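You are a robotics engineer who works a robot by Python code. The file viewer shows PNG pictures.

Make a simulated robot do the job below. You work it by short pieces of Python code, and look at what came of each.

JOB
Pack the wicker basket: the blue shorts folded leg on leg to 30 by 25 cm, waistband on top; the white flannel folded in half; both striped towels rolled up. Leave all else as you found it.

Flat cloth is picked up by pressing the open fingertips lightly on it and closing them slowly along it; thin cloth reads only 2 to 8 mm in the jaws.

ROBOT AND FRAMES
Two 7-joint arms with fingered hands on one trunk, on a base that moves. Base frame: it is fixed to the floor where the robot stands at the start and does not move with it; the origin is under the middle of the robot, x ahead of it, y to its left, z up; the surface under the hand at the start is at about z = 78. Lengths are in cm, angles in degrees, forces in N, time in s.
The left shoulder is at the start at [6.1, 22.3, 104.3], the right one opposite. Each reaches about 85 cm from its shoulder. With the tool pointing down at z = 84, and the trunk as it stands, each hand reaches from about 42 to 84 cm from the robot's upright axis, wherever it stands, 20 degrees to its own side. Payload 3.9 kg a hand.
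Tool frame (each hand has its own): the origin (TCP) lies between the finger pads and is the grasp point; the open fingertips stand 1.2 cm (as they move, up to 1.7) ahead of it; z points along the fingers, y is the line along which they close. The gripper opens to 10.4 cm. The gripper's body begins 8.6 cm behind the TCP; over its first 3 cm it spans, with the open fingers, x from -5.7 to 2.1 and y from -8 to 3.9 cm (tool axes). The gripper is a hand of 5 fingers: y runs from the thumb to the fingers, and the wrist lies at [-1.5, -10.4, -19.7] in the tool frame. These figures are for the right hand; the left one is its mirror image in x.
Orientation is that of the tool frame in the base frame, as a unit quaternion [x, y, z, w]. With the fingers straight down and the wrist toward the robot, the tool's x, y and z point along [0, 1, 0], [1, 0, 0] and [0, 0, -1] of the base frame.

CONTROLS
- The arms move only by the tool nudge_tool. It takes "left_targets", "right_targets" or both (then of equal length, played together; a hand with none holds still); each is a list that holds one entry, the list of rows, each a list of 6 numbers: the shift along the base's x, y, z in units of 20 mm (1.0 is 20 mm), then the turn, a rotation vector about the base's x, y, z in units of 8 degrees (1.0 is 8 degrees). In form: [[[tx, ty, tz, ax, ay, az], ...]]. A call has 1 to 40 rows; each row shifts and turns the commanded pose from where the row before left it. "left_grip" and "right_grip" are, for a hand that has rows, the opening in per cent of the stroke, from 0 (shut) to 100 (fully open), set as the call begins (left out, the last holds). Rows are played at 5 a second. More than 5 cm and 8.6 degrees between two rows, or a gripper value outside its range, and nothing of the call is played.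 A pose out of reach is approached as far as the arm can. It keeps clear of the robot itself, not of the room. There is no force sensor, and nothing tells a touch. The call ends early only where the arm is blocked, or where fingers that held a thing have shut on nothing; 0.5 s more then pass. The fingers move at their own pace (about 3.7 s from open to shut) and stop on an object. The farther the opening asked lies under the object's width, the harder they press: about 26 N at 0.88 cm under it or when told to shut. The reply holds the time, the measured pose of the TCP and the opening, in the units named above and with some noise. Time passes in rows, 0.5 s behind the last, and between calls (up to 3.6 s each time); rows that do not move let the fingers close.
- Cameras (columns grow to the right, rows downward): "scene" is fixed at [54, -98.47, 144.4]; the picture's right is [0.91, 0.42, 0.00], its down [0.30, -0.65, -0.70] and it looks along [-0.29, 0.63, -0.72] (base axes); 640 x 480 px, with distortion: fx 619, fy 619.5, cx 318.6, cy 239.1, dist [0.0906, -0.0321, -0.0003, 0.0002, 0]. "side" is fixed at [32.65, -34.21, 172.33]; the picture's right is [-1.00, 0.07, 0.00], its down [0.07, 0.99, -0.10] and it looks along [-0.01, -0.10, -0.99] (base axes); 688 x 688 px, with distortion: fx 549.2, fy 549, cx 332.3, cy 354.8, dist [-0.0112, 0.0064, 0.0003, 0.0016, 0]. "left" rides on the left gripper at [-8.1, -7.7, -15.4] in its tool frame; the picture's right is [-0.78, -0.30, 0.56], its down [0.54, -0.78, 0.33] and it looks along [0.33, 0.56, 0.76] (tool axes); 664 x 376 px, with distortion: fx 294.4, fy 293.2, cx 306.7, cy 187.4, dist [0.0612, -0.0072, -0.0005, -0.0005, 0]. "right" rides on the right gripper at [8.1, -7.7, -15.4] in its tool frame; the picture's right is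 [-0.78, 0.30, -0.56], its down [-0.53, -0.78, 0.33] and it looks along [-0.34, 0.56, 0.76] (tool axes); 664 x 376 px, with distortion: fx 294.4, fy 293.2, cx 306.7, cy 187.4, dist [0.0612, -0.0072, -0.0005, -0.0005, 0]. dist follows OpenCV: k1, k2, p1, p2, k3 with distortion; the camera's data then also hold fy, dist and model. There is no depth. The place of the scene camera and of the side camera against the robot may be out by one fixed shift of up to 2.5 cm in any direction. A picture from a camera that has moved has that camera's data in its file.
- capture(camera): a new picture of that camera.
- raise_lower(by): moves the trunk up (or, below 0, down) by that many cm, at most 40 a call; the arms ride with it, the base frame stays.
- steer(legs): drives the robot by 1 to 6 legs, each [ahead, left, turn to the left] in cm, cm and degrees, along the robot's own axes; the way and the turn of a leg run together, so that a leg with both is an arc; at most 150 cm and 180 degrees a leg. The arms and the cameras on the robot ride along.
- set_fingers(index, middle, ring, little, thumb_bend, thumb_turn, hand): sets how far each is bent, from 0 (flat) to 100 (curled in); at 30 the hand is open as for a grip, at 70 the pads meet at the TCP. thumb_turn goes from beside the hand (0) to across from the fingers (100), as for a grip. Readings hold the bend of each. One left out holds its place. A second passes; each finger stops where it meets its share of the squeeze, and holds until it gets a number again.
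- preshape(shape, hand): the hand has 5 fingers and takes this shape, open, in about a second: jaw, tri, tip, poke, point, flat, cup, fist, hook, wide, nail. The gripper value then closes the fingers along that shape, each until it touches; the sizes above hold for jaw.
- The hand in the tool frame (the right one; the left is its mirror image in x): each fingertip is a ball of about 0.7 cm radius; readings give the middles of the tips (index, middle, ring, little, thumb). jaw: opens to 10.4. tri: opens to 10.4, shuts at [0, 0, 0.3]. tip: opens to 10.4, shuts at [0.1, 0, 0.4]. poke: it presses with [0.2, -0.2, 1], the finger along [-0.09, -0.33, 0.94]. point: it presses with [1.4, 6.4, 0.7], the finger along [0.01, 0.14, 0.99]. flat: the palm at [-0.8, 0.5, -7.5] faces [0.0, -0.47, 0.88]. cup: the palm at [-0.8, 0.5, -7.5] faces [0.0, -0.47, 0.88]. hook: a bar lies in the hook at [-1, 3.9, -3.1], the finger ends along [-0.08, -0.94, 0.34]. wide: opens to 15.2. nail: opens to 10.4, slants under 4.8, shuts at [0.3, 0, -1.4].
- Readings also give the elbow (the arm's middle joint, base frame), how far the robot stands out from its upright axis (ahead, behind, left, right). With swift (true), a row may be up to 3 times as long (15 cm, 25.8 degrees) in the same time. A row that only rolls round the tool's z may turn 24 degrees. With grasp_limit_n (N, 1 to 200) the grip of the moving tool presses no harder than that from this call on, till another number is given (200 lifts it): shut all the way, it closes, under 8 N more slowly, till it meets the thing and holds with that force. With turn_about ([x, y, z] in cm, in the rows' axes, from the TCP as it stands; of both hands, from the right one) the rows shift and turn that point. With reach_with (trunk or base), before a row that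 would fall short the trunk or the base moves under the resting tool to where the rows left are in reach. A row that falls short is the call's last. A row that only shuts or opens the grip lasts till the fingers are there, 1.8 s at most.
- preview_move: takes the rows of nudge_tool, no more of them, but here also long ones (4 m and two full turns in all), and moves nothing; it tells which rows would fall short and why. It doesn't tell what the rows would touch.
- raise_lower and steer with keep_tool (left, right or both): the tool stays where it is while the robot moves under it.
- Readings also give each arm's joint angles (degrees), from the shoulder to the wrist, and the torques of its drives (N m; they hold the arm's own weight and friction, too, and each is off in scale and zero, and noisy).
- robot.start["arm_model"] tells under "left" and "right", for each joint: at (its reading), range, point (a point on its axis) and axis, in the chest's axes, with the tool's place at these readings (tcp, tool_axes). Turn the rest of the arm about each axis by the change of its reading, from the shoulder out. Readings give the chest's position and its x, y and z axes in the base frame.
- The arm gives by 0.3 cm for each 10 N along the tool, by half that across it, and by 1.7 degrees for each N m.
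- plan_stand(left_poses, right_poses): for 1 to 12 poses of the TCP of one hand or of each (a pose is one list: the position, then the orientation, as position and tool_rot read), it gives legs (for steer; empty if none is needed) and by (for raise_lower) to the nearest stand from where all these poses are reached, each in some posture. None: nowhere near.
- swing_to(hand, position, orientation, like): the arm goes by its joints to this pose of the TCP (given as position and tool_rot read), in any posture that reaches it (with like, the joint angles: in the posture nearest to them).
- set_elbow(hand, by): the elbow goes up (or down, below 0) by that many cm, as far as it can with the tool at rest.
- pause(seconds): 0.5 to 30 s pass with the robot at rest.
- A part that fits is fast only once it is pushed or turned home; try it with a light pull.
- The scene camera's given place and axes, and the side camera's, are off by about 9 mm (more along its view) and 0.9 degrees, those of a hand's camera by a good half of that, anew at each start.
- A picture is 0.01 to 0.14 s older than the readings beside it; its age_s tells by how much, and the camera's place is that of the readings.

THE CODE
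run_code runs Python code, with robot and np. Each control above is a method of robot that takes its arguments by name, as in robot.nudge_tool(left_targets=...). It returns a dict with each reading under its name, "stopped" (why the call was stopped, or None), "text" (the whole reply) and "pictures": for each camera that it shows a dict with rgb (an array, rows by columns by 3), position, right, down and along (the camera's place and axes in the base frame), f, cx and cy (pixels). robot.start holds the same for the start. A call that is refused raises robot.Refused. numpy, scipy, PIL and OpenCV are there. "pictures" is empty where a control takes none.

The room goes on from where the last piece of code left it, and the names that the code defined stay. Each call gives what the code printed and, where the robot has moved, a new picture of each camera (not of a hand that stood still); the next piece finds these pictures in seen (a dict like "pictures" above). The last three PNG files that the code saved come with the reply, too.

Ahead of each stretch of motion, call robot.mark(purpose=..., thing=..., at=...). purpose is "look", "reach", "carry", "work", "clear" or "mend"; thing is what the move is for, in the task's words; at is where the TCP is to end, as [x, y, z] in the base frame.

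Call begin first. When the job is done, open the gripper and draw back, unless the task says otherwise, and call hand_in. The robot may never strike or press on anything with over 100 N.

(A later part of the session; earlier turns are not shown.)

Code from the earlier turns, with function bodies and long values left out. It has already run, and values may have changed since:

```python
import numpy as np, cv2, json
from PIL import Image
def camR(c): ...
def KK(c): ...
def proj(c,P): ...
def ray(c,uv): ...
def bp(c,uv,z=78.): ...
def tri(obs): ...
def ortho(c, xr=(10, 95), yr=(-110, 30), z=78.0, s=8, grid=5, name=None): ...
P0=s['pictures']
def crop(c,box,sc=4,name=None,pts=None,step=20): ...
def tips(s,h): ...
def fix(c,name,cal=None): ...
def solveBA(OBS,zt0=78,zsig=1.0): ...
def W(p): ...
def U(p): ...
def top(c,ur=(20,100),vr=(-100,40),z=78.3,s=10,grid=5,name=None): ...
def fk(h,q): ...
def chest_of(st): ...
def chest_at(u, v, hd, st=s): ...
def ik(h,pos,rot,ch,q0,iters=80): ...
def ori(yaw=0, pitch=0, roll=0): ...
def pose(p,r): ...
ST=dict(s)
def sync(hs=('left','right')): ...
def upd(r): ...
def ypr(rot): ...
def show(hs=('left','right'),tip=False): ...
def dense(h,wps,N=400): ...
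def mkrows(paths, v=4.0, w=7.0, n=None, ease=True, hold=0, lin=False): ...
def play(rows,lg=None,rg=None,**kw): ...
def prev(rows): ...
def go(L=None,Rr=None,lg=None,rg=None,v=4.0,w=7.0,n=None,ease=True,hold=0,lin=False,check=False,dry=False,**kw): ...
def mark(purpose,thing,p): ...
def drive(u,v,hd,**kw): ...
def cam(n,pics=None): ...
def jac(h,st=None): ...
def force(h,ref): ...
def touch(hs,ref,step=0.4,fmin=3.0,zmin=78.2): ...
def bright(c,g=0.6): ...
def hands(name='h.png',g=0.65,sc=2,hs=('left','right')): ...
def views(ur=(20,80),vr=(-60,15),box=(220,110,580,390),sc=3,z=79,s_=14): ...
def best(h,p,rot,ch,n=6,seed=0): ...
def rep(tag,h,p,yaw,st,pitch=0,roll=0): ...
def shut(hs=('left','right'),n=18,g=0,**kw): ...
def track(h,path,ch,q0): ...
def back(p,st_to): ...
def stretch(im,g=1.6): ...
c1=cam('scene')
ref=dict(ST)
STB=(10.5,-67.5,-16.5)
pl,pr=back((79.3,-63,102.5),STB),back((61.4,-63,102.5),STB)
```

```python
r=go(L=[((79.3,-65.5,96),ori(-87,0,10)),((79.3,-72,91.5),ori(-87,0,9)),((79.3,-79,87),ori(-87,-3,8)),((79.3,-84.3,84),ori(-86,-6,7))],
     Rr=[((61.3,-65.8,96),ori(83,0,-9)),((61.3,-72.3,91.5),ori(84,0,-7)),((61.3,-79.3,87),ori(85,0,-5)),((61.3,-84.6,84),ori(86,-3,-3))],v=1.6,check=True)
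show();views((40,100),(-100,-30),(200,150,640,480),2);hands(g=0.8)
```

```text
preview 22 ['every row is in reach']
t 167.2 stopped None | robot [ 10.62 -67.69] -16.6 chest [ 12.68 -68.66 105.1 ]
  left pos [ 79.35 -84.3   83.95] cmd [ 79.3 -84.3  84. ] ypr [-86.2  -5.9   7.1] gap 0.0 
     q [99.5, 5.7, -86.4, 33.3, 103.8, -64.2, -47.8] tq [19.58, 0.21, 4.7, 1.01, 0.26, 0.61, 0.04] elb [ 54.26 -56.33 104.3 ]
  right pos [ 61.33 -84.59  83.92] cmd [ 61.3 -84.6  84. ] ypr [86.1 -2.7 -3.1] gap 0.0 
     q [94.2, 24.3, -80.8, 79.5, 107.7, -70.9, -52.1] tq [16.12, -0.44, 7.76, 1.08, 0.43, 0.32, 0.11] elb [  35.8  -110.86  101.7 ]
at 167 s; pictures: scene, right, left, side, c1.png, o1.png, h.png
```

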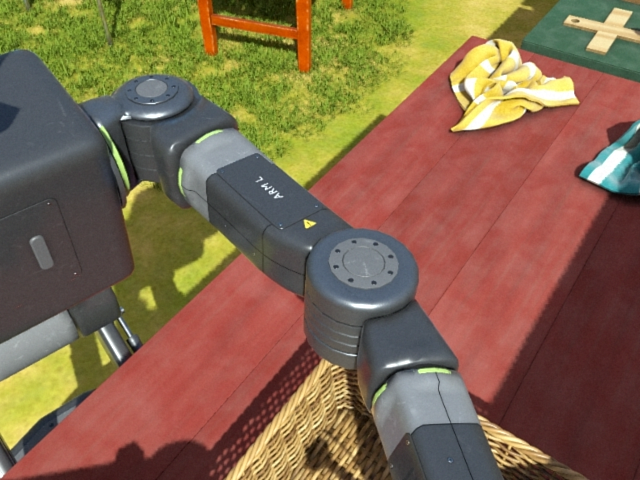

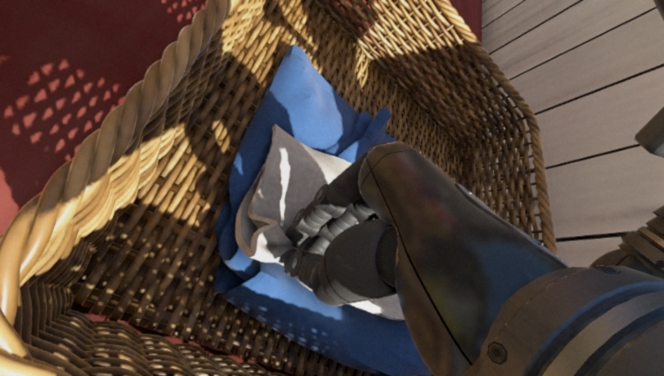

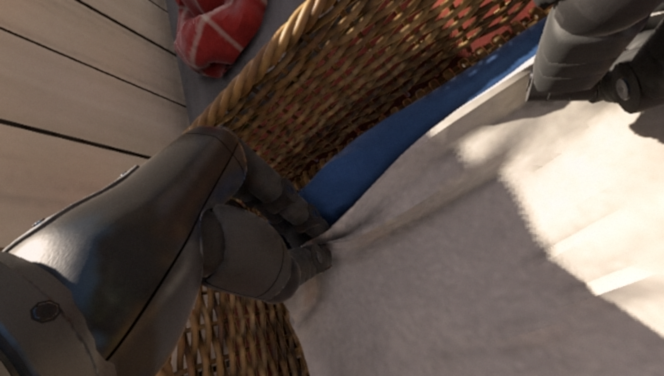

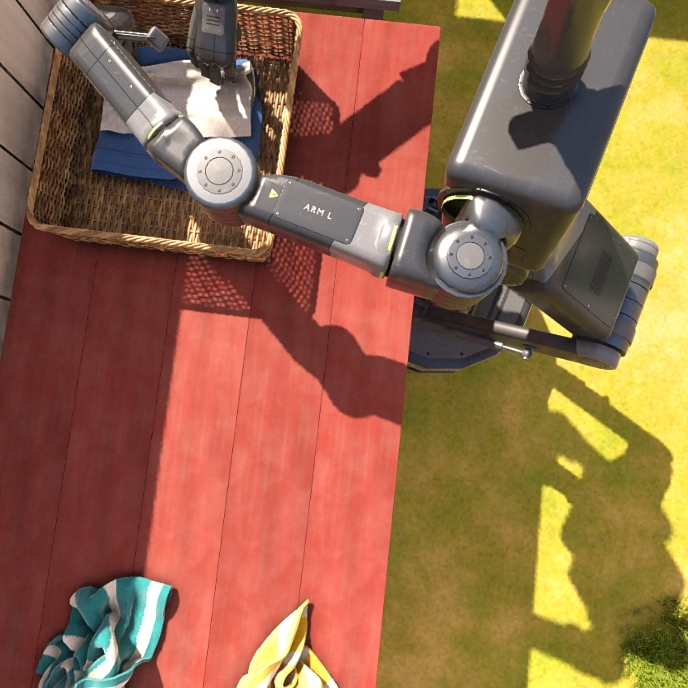

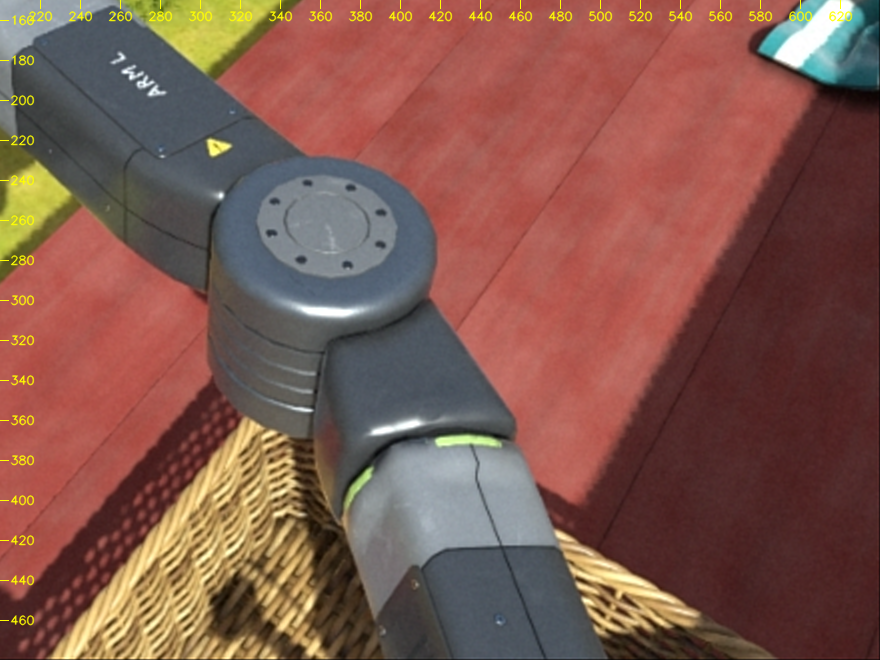

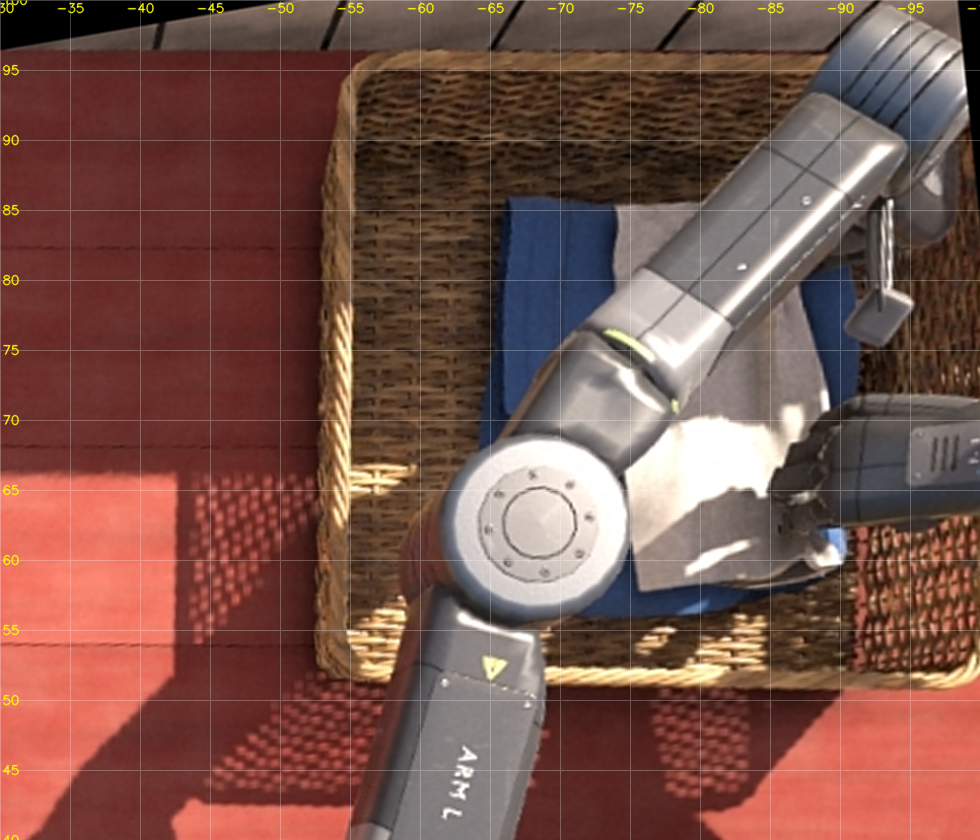

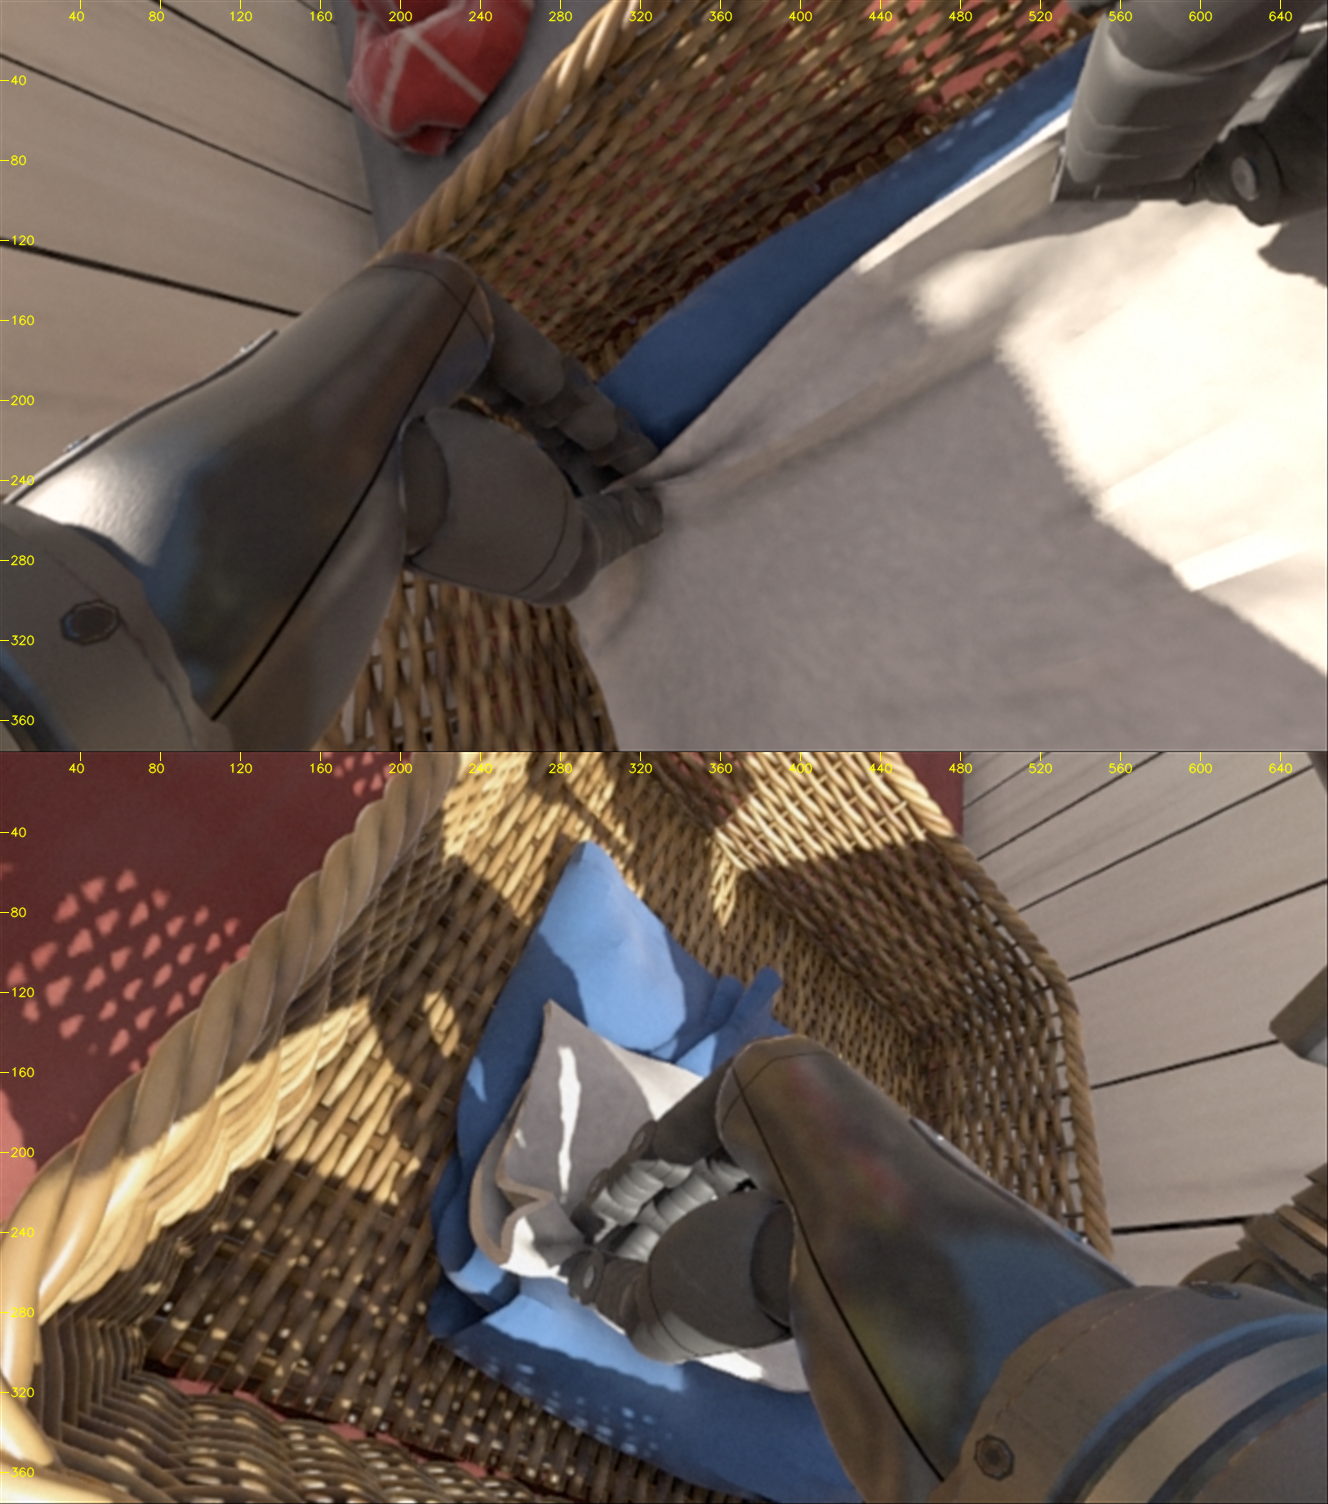

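```python
mark('clear','white flannel',(72,-78,98))
r=go(L=[(79.3,-84.3,84.3)],Rr=[(61.3,-84.6,84.3)],lg=42,rg=42,n=6,ease=False)
c1=cam('scene');c2=cam('side')
crop(c1,(435,25,640,205),6,'c1.png',step=10)
crop(c2,(25,565,350,688),4,'c2.png',step=10)
top(c1,(20,80),(-10,45),z=79.5,s=16,name='o1.png')
```

```text
at 170 s; pictures: scene, right, left, side, c1.png, c2.png, o1.png
```

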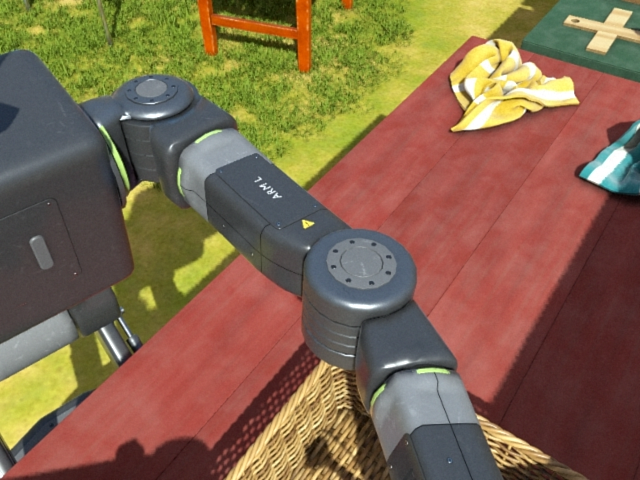

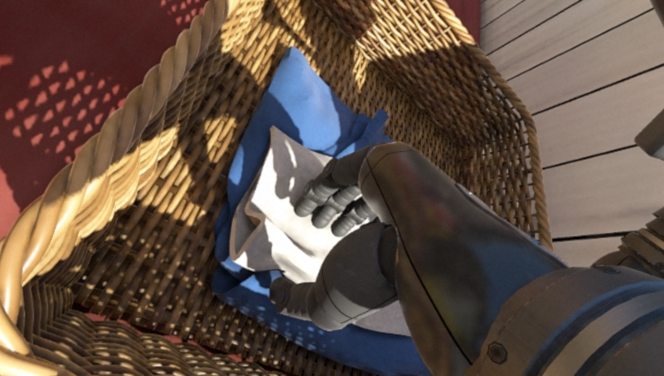

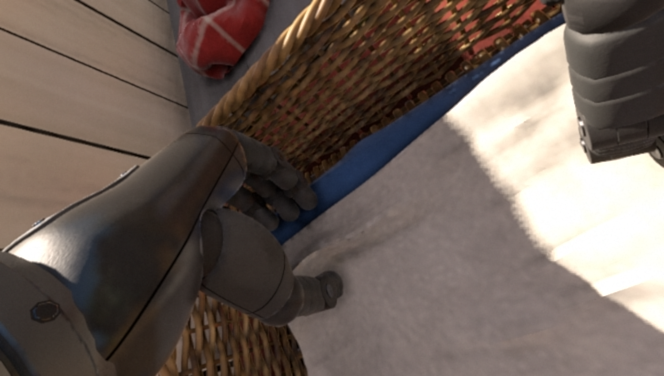

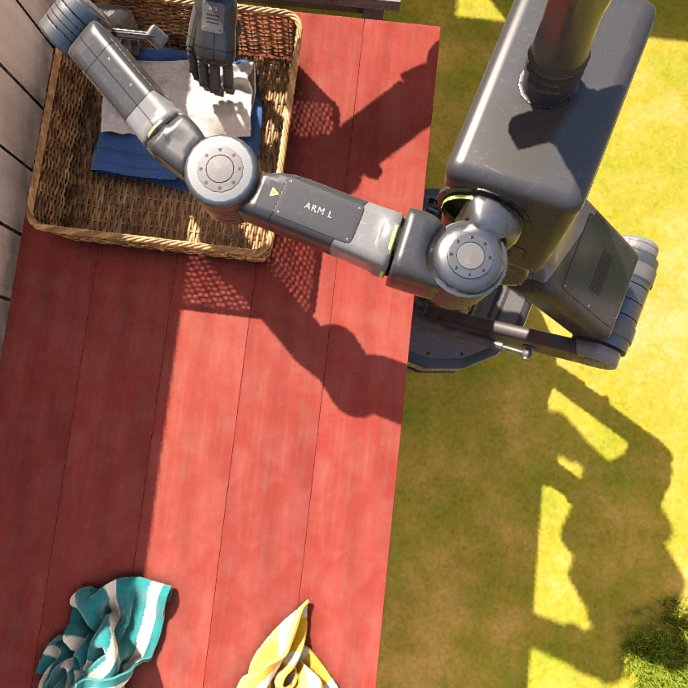

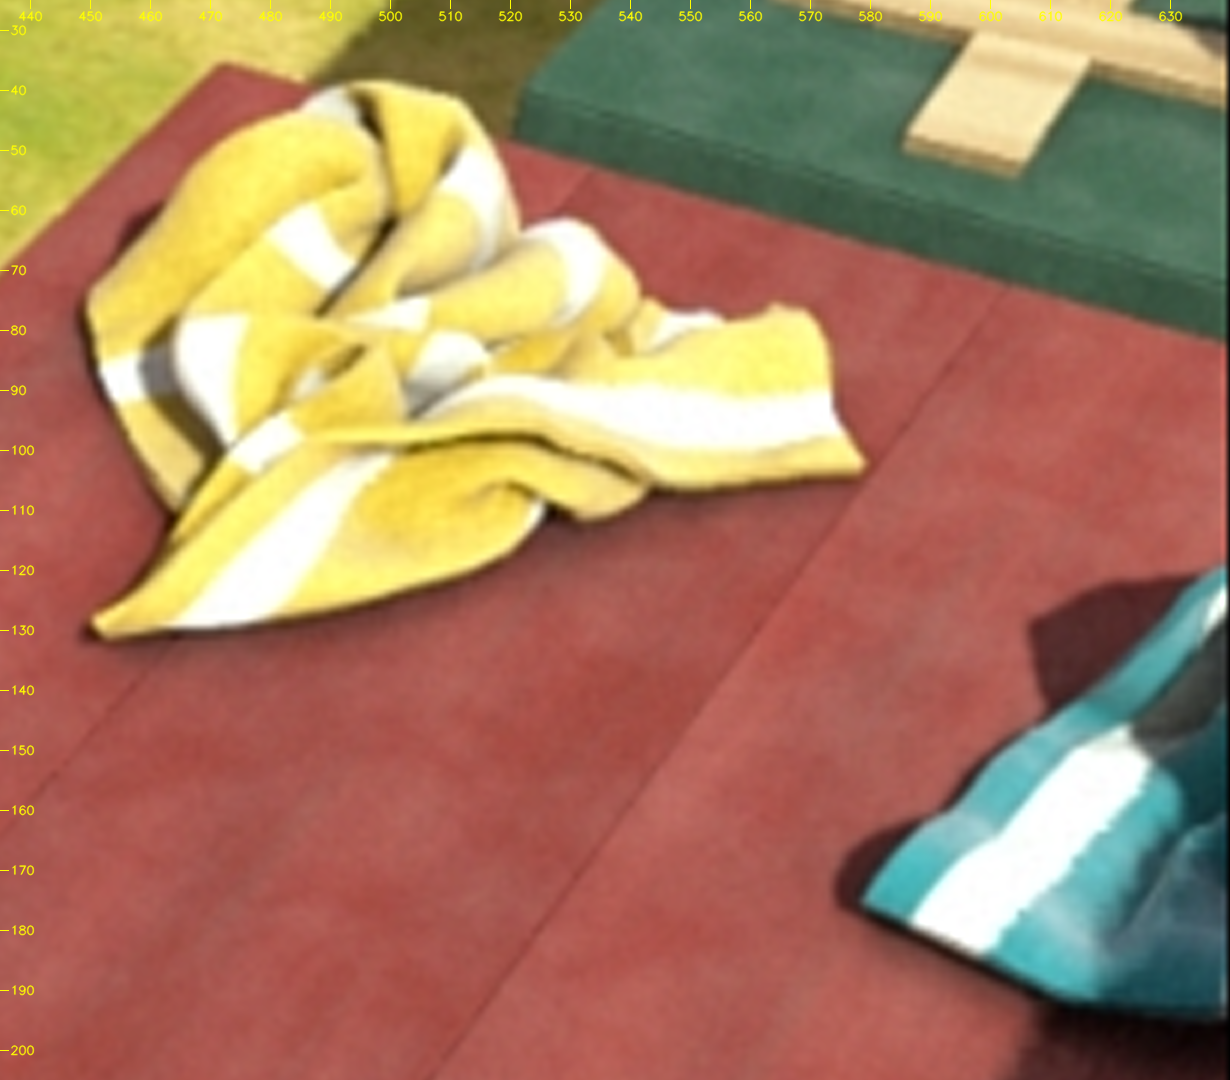

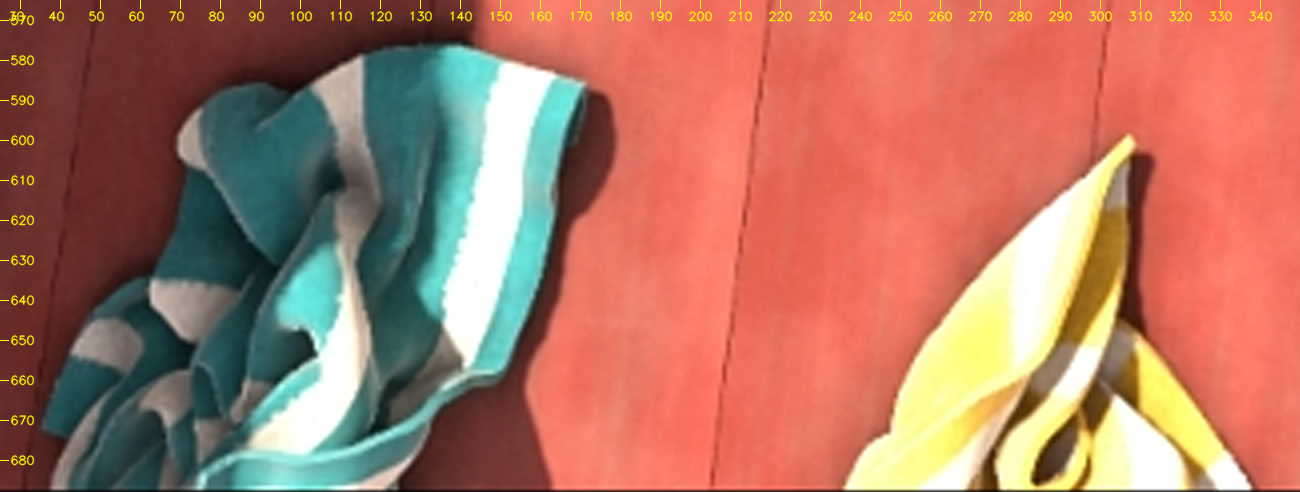

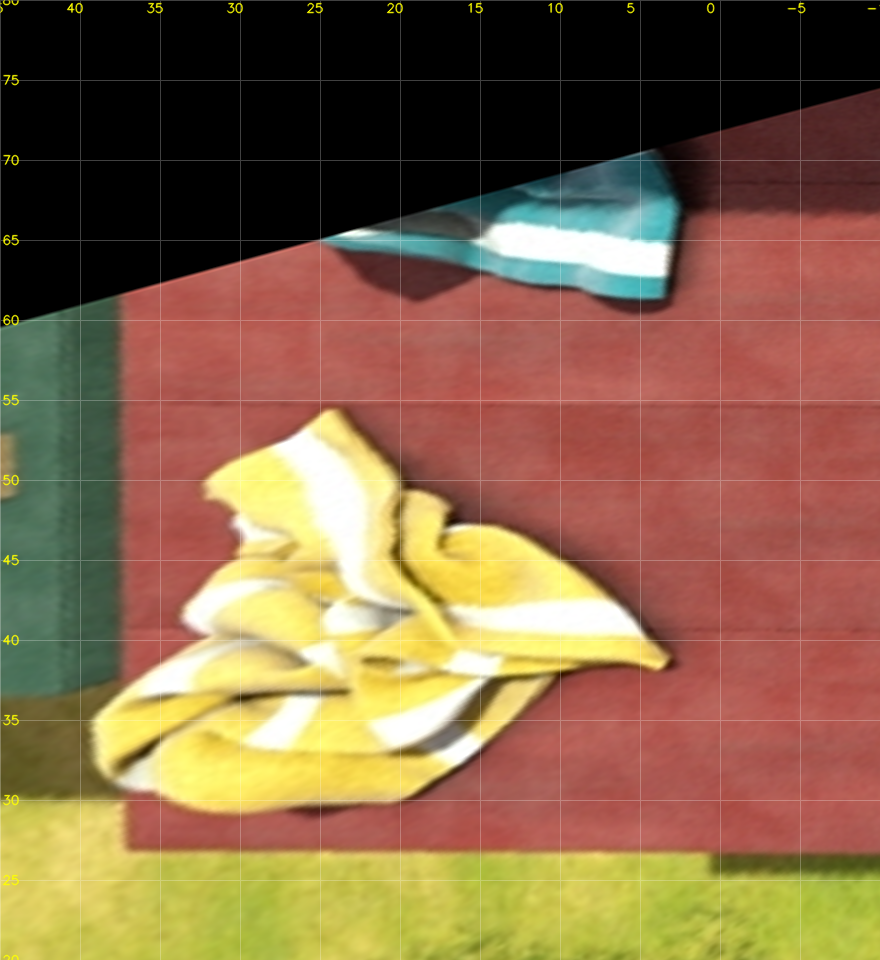

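```python
print('chair feet',U(bp(c1,[(305,72),(211,54),(347,8),(108,44),(50,8)],0)))
for st in[(-6,8,0),(-4,4,5)]:
    rep('Y1','right',(39.5,6.5,79.3),10,st);rep('Y2','left',(51.5,23.5,79.3),-90,st);rep('Y2','left',(51.5,23.5,79.3),-45,st)
```

```text
chair feet [[ -72.48  113.08    0.  ]
 [-116.48  100.76    0.  ]
 [ -89.91  174.77    0.  ]
 [-160.47   79.69    0.  ]
 [-209.26   87.4     0.  ]]
Y1   right  (39.5, 6.5, 79.3) yaw 10 st (-6, 8, 0) err 0.0 margin 23 [ 86.  27. -86. 121.  41. -90.  82.] elb [ 29. -27.  97.]
Y2   left   (51.5, 23.5, 79.3) yaw -90 st (-6, 8, 0) err 0.0 margin 41 [ 85.  37. -72.  71. 108. -74. -61.] elb [26. 48. 98.]
Y2   left   (51.5, 23.5, 79.3) yaw -45 st (-6, 8, 0) err 0.0 margin 49 [ 86.  46. -79.  95.  78. -54.   3.] elb [23. 53. 99.]
Y1   right  (39.5, 6.5, 79.3) yaw 10 st (-4, 4, 5) err 0.0 margin 20 [ 107.   22. -108.  124.   50.  -81.  105.] elb [ 36. -25. 108.]
Y2   left   (51.5, 23.5, 79.3) yaw -90 st (-4, 4, 5) err 0.0 margin 38 [ 85.  35. -72.  70. 108. -77. -65.] elb [25. 46. 98.]
Y2   left   (51.5, 23.5, 79.3) yaw -45 st (-4, 4, 5) err 0.0 margin 50 [ 86.  46. -79.  94.  82. -55.  -3.] elb [21. 51. 99.]
at 170 s; pictures: none, as the robot has not moved
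```

```python
STY=(-6,6,0)
pl,pr=back((50,29,99),STY),back((41,-4,98),STY);print(pl,pr)
r=go(L=[((79,-83.8,89),ori(-85,-3,7)),((76,-75,97),ori(-68,0,4)),(pl,ori(-35-16.6))],
     Rr=[((61.3,-84.6,89),ori(85,-2,-3)),((58,-88,96),ori(50)),(pr,ori(10-16.6))],v=3.5,lg=None,check=True)
mark('reach','yellow striped towel',(51.5,23.5,79.3))
r=drive(*STY);show()
top(cam('side'),(40,100),(-100,-40),z=82,s=14,name='o1.png');hands(g=1)
```

```text
[ 70.86 -61.65  99.  ] [ 52.81 -90.7   98.  ]
preview 17 ['every row is in reach']
t 179.3 stopped None | robot [-5.92  4.8 ] -0.3 chest [ -3.53   5.08 105.03]
  left pos [50.52 27.91 99.  ] cmd [50.52 27.91 99.  ] ypr [-35.3  -0.1   0. ] gap 4.4 
     q [118.4, 55.4, -89.1, 95.2, 97.8, -68.1, 6.7] tq [13.33, -2.39, 7.78, -1.28, -0.07, 0.85, 0.0] elb [ 19.65  53.02 110.8 ]
  right pos [41.29 -4.96 98.  ] cmd [41.29 -4.96 98.  ] ypr [ 9.8 -0.1  0.1] gap 4.28 
     q [122.6, 41.3, -88.8, 120.2, 77.9, -82.3, 71.0] tq [11.97, -1.44, 7.02, -1.17, -0.98, 0.19, 0.0] elb [ 23.98 -37.59 114.3 ]
at 179 s; pictures: scene, right, left, side, o1.png, h.png
```

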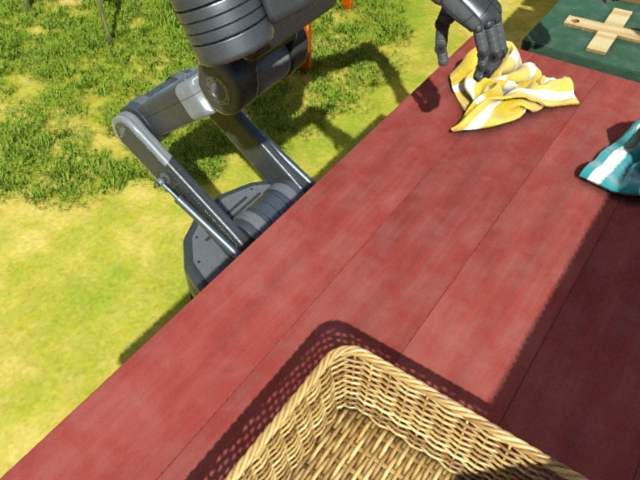

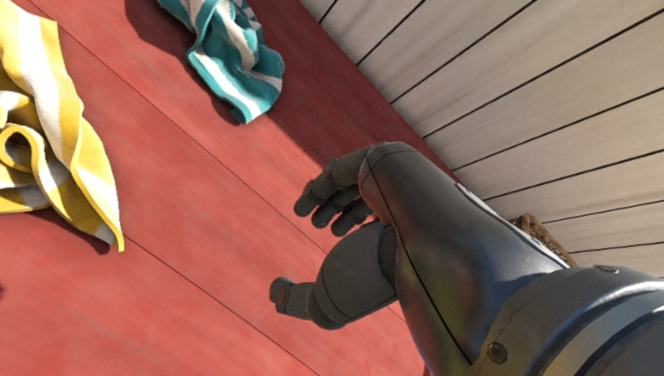

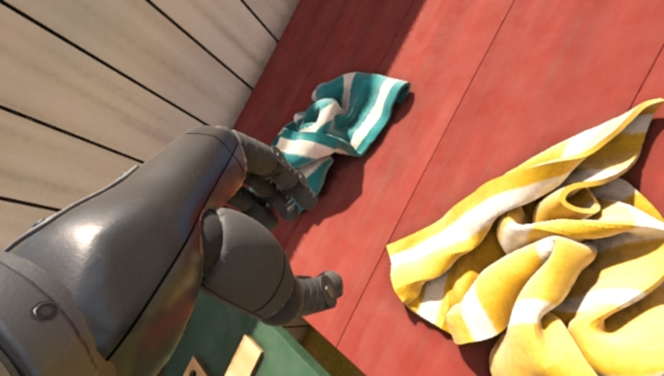

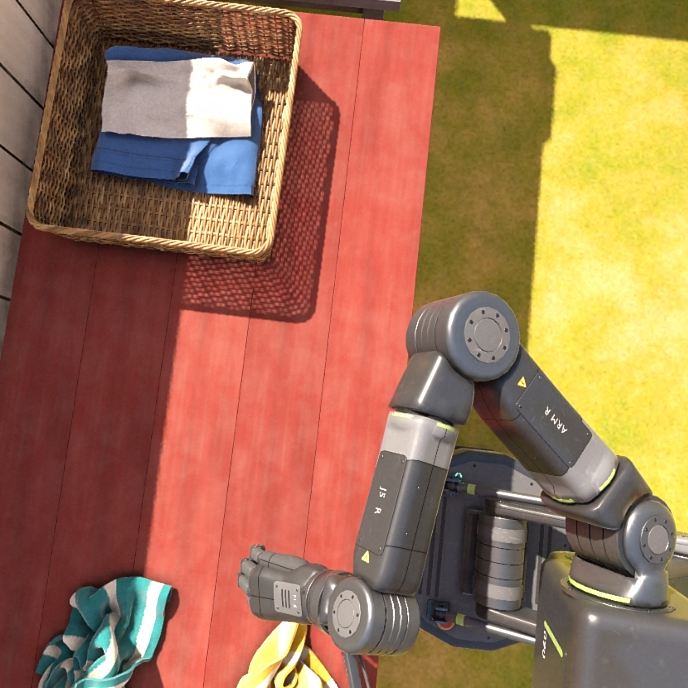

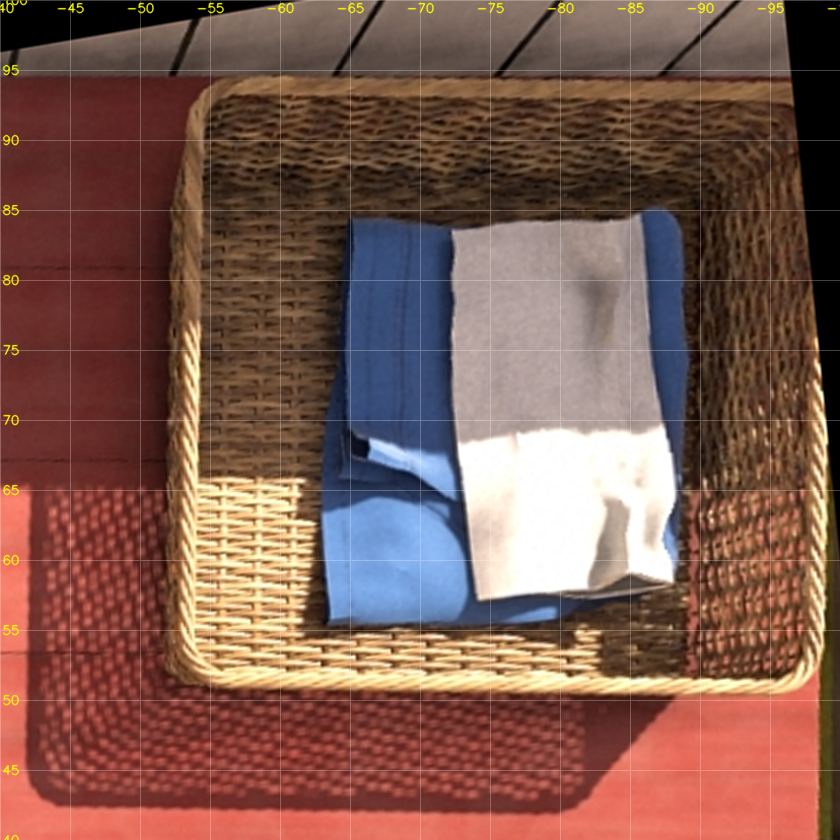

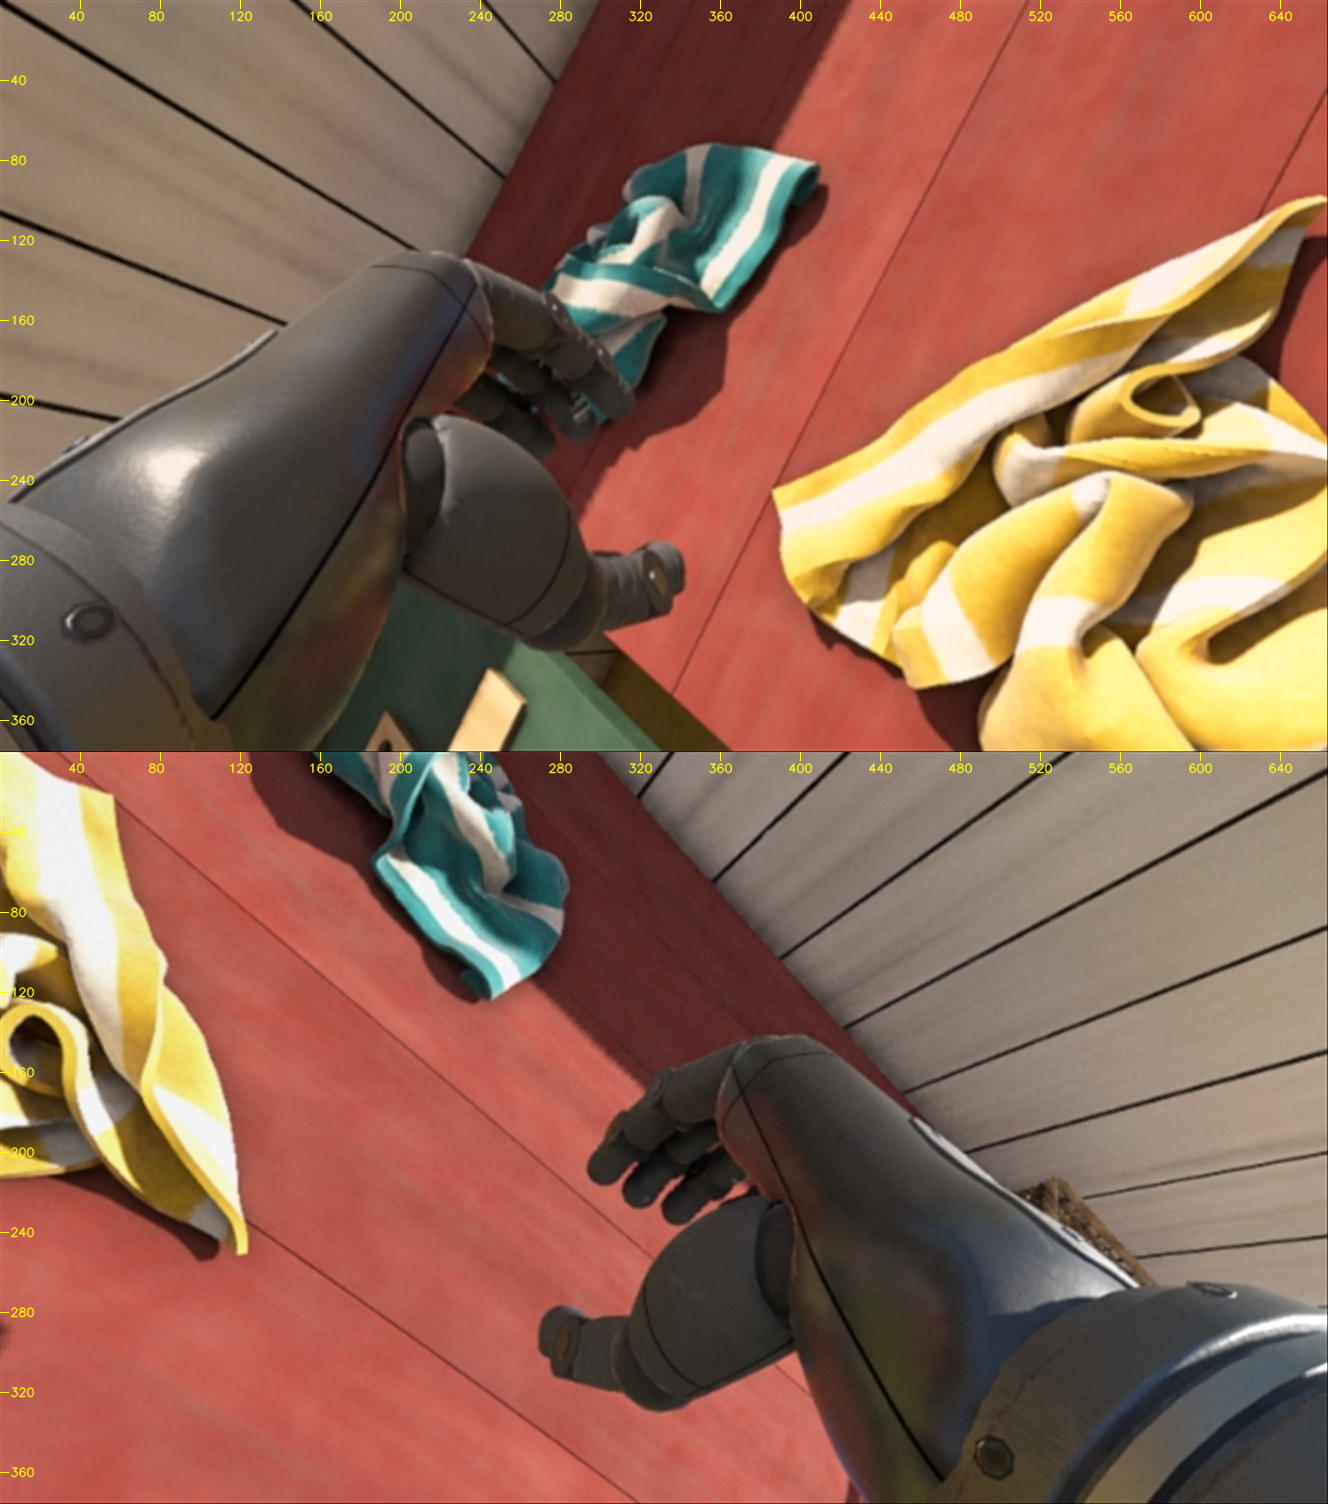

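```python
cl=cam('left');cr=cam('right');c1=cam('scene')
for ob in([(cl,(386,245)),(cr,(56,20)),(c1,(579,103))],[(cr,(122,251)),(c1,(450,129)),(fix(P0['side'],'side'),(308,599))]):
    P,e=tri(ob);print(U(P),np.round(e,2))
a=top(cl,(25,65),(-5,40),z=79.8,s=14);b=top(cr,(25,65),(-5,40),z=79.8,s=14)
Image.fromarray(np.hstack([a,b])).save('o1.png')
KEEP={'cl_y':cl,'cr_y':cr}
```

```text
[54.2  26.13 78.51] [0.09 0.15 0.09]
[38.38  3.7  79.42] [0.18 0.17 0.1 ]
at 179 s; pictures: o1.png
```

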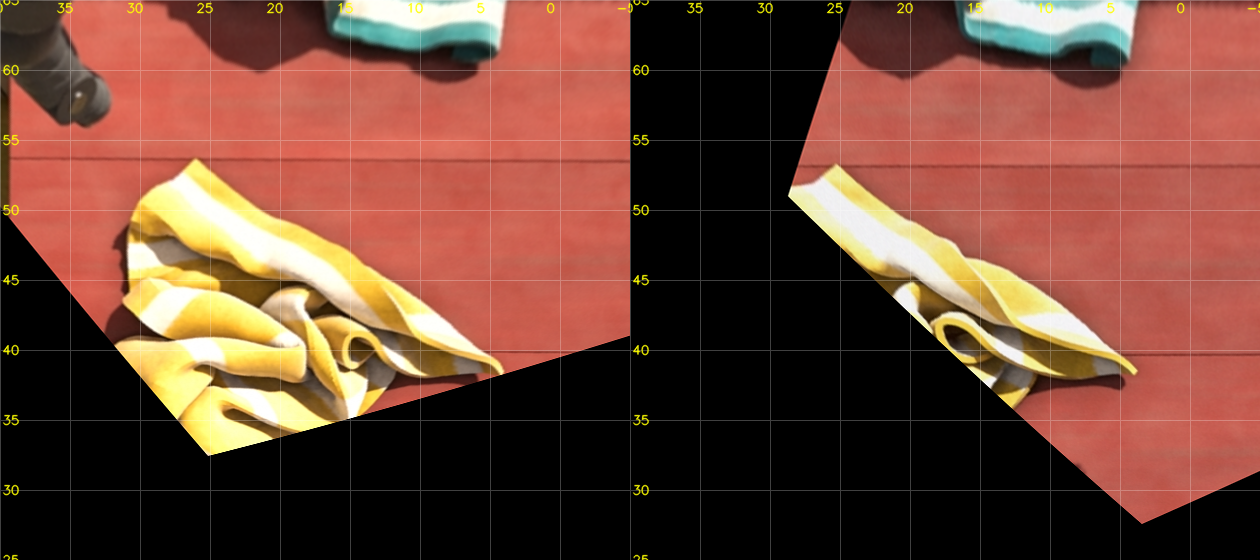

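```python
r=go(L=[((51,26.5,88),ori(-78)),((51,26,83),ori(-88)),((51,26,80.2),None)],Rr=[((40,4,89),ori(-4)),((39.6,6.8,83),ori(-10)),((39.6,6.8,80.2),None)],lg=50,rg=52,v=3.5,check=True)
ref=dict(ST)
r=go(L=[(51,26,79.2)],Rr=[(39.6,6.8,79.25)],n=2);print([force(h,ref) for h in('left','right')])
show(tip=True);hands(g=1)
```

```text
preview 11 ['every row is in reach']
[4.116388000029832, 2.8814544298109777]
t 183.4 stopped None | robot [-5.93  4.81] -0.3 chest [ -3.5    5.12 105.  ]
  left pos [51.01 25.98 79.49] cmd [51.  26.  79.2] ypr [-88.    0.4  -0.1] gap 5.08 
     q [92.0, 45.7, -85.5, 74.1, 118.8, -69.6, -66.6] tq [13.76, 0.54, 6.32, 0.49, 0.24, 0.34, -0.08] elb [ 24.52  49.23 101.1 ]
     tips [[-0.62, 3.34, 0.39], [1.13, 3.27, 0.39], [2.81, 3.34, -0.02], [4.19, 3.53, -1.14], [0.04, -3.38, 0.19]] bend [50.0, 50.0, 50.0, 50.0, 51.0, 100.0] 
     tipsW [[50.5, 22.6, 79.1], [52.3, 22.8, 79.1], [53.9, 22.7, 79.5], [55.3, 22.6, 80.6], [50.9, 29.4, 79.3]]
  right pos [39.61  6.71 79.27] cmd [39.6   6.8  79.25] ypr [-10.   -0.1   0.1] gap 5.36 
     q [106.0, 11.5, -105.4, 113.5, 55.4, -89.6, 115.8] tq [13.0, -0.54, 6.78, 0.39, -0.86, -0.22, 0.09] elb [ 32.42 -22.11 107.2 ]
     tips [[0.56, 3.37, 0.41], [-1.1, 3.43, 0.37], [-2.74, 3.47, 0.0], [-4.29, 3.71, -1.23], [0.0, -3.48, 0.2]] bend [49.0, 49.0, 49.0, 49.0, 49.0, 100.0] 
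     tipsW [[43.0, 6.7, 78.9], [42.8, 5.0, 78.9], [42.6, 3.4, 79.3], [42.5, 1.8, 80.5], [36.2, 7.3, 79.1]]
at 183 s; pictures: scene, right, left, side, h.png
```

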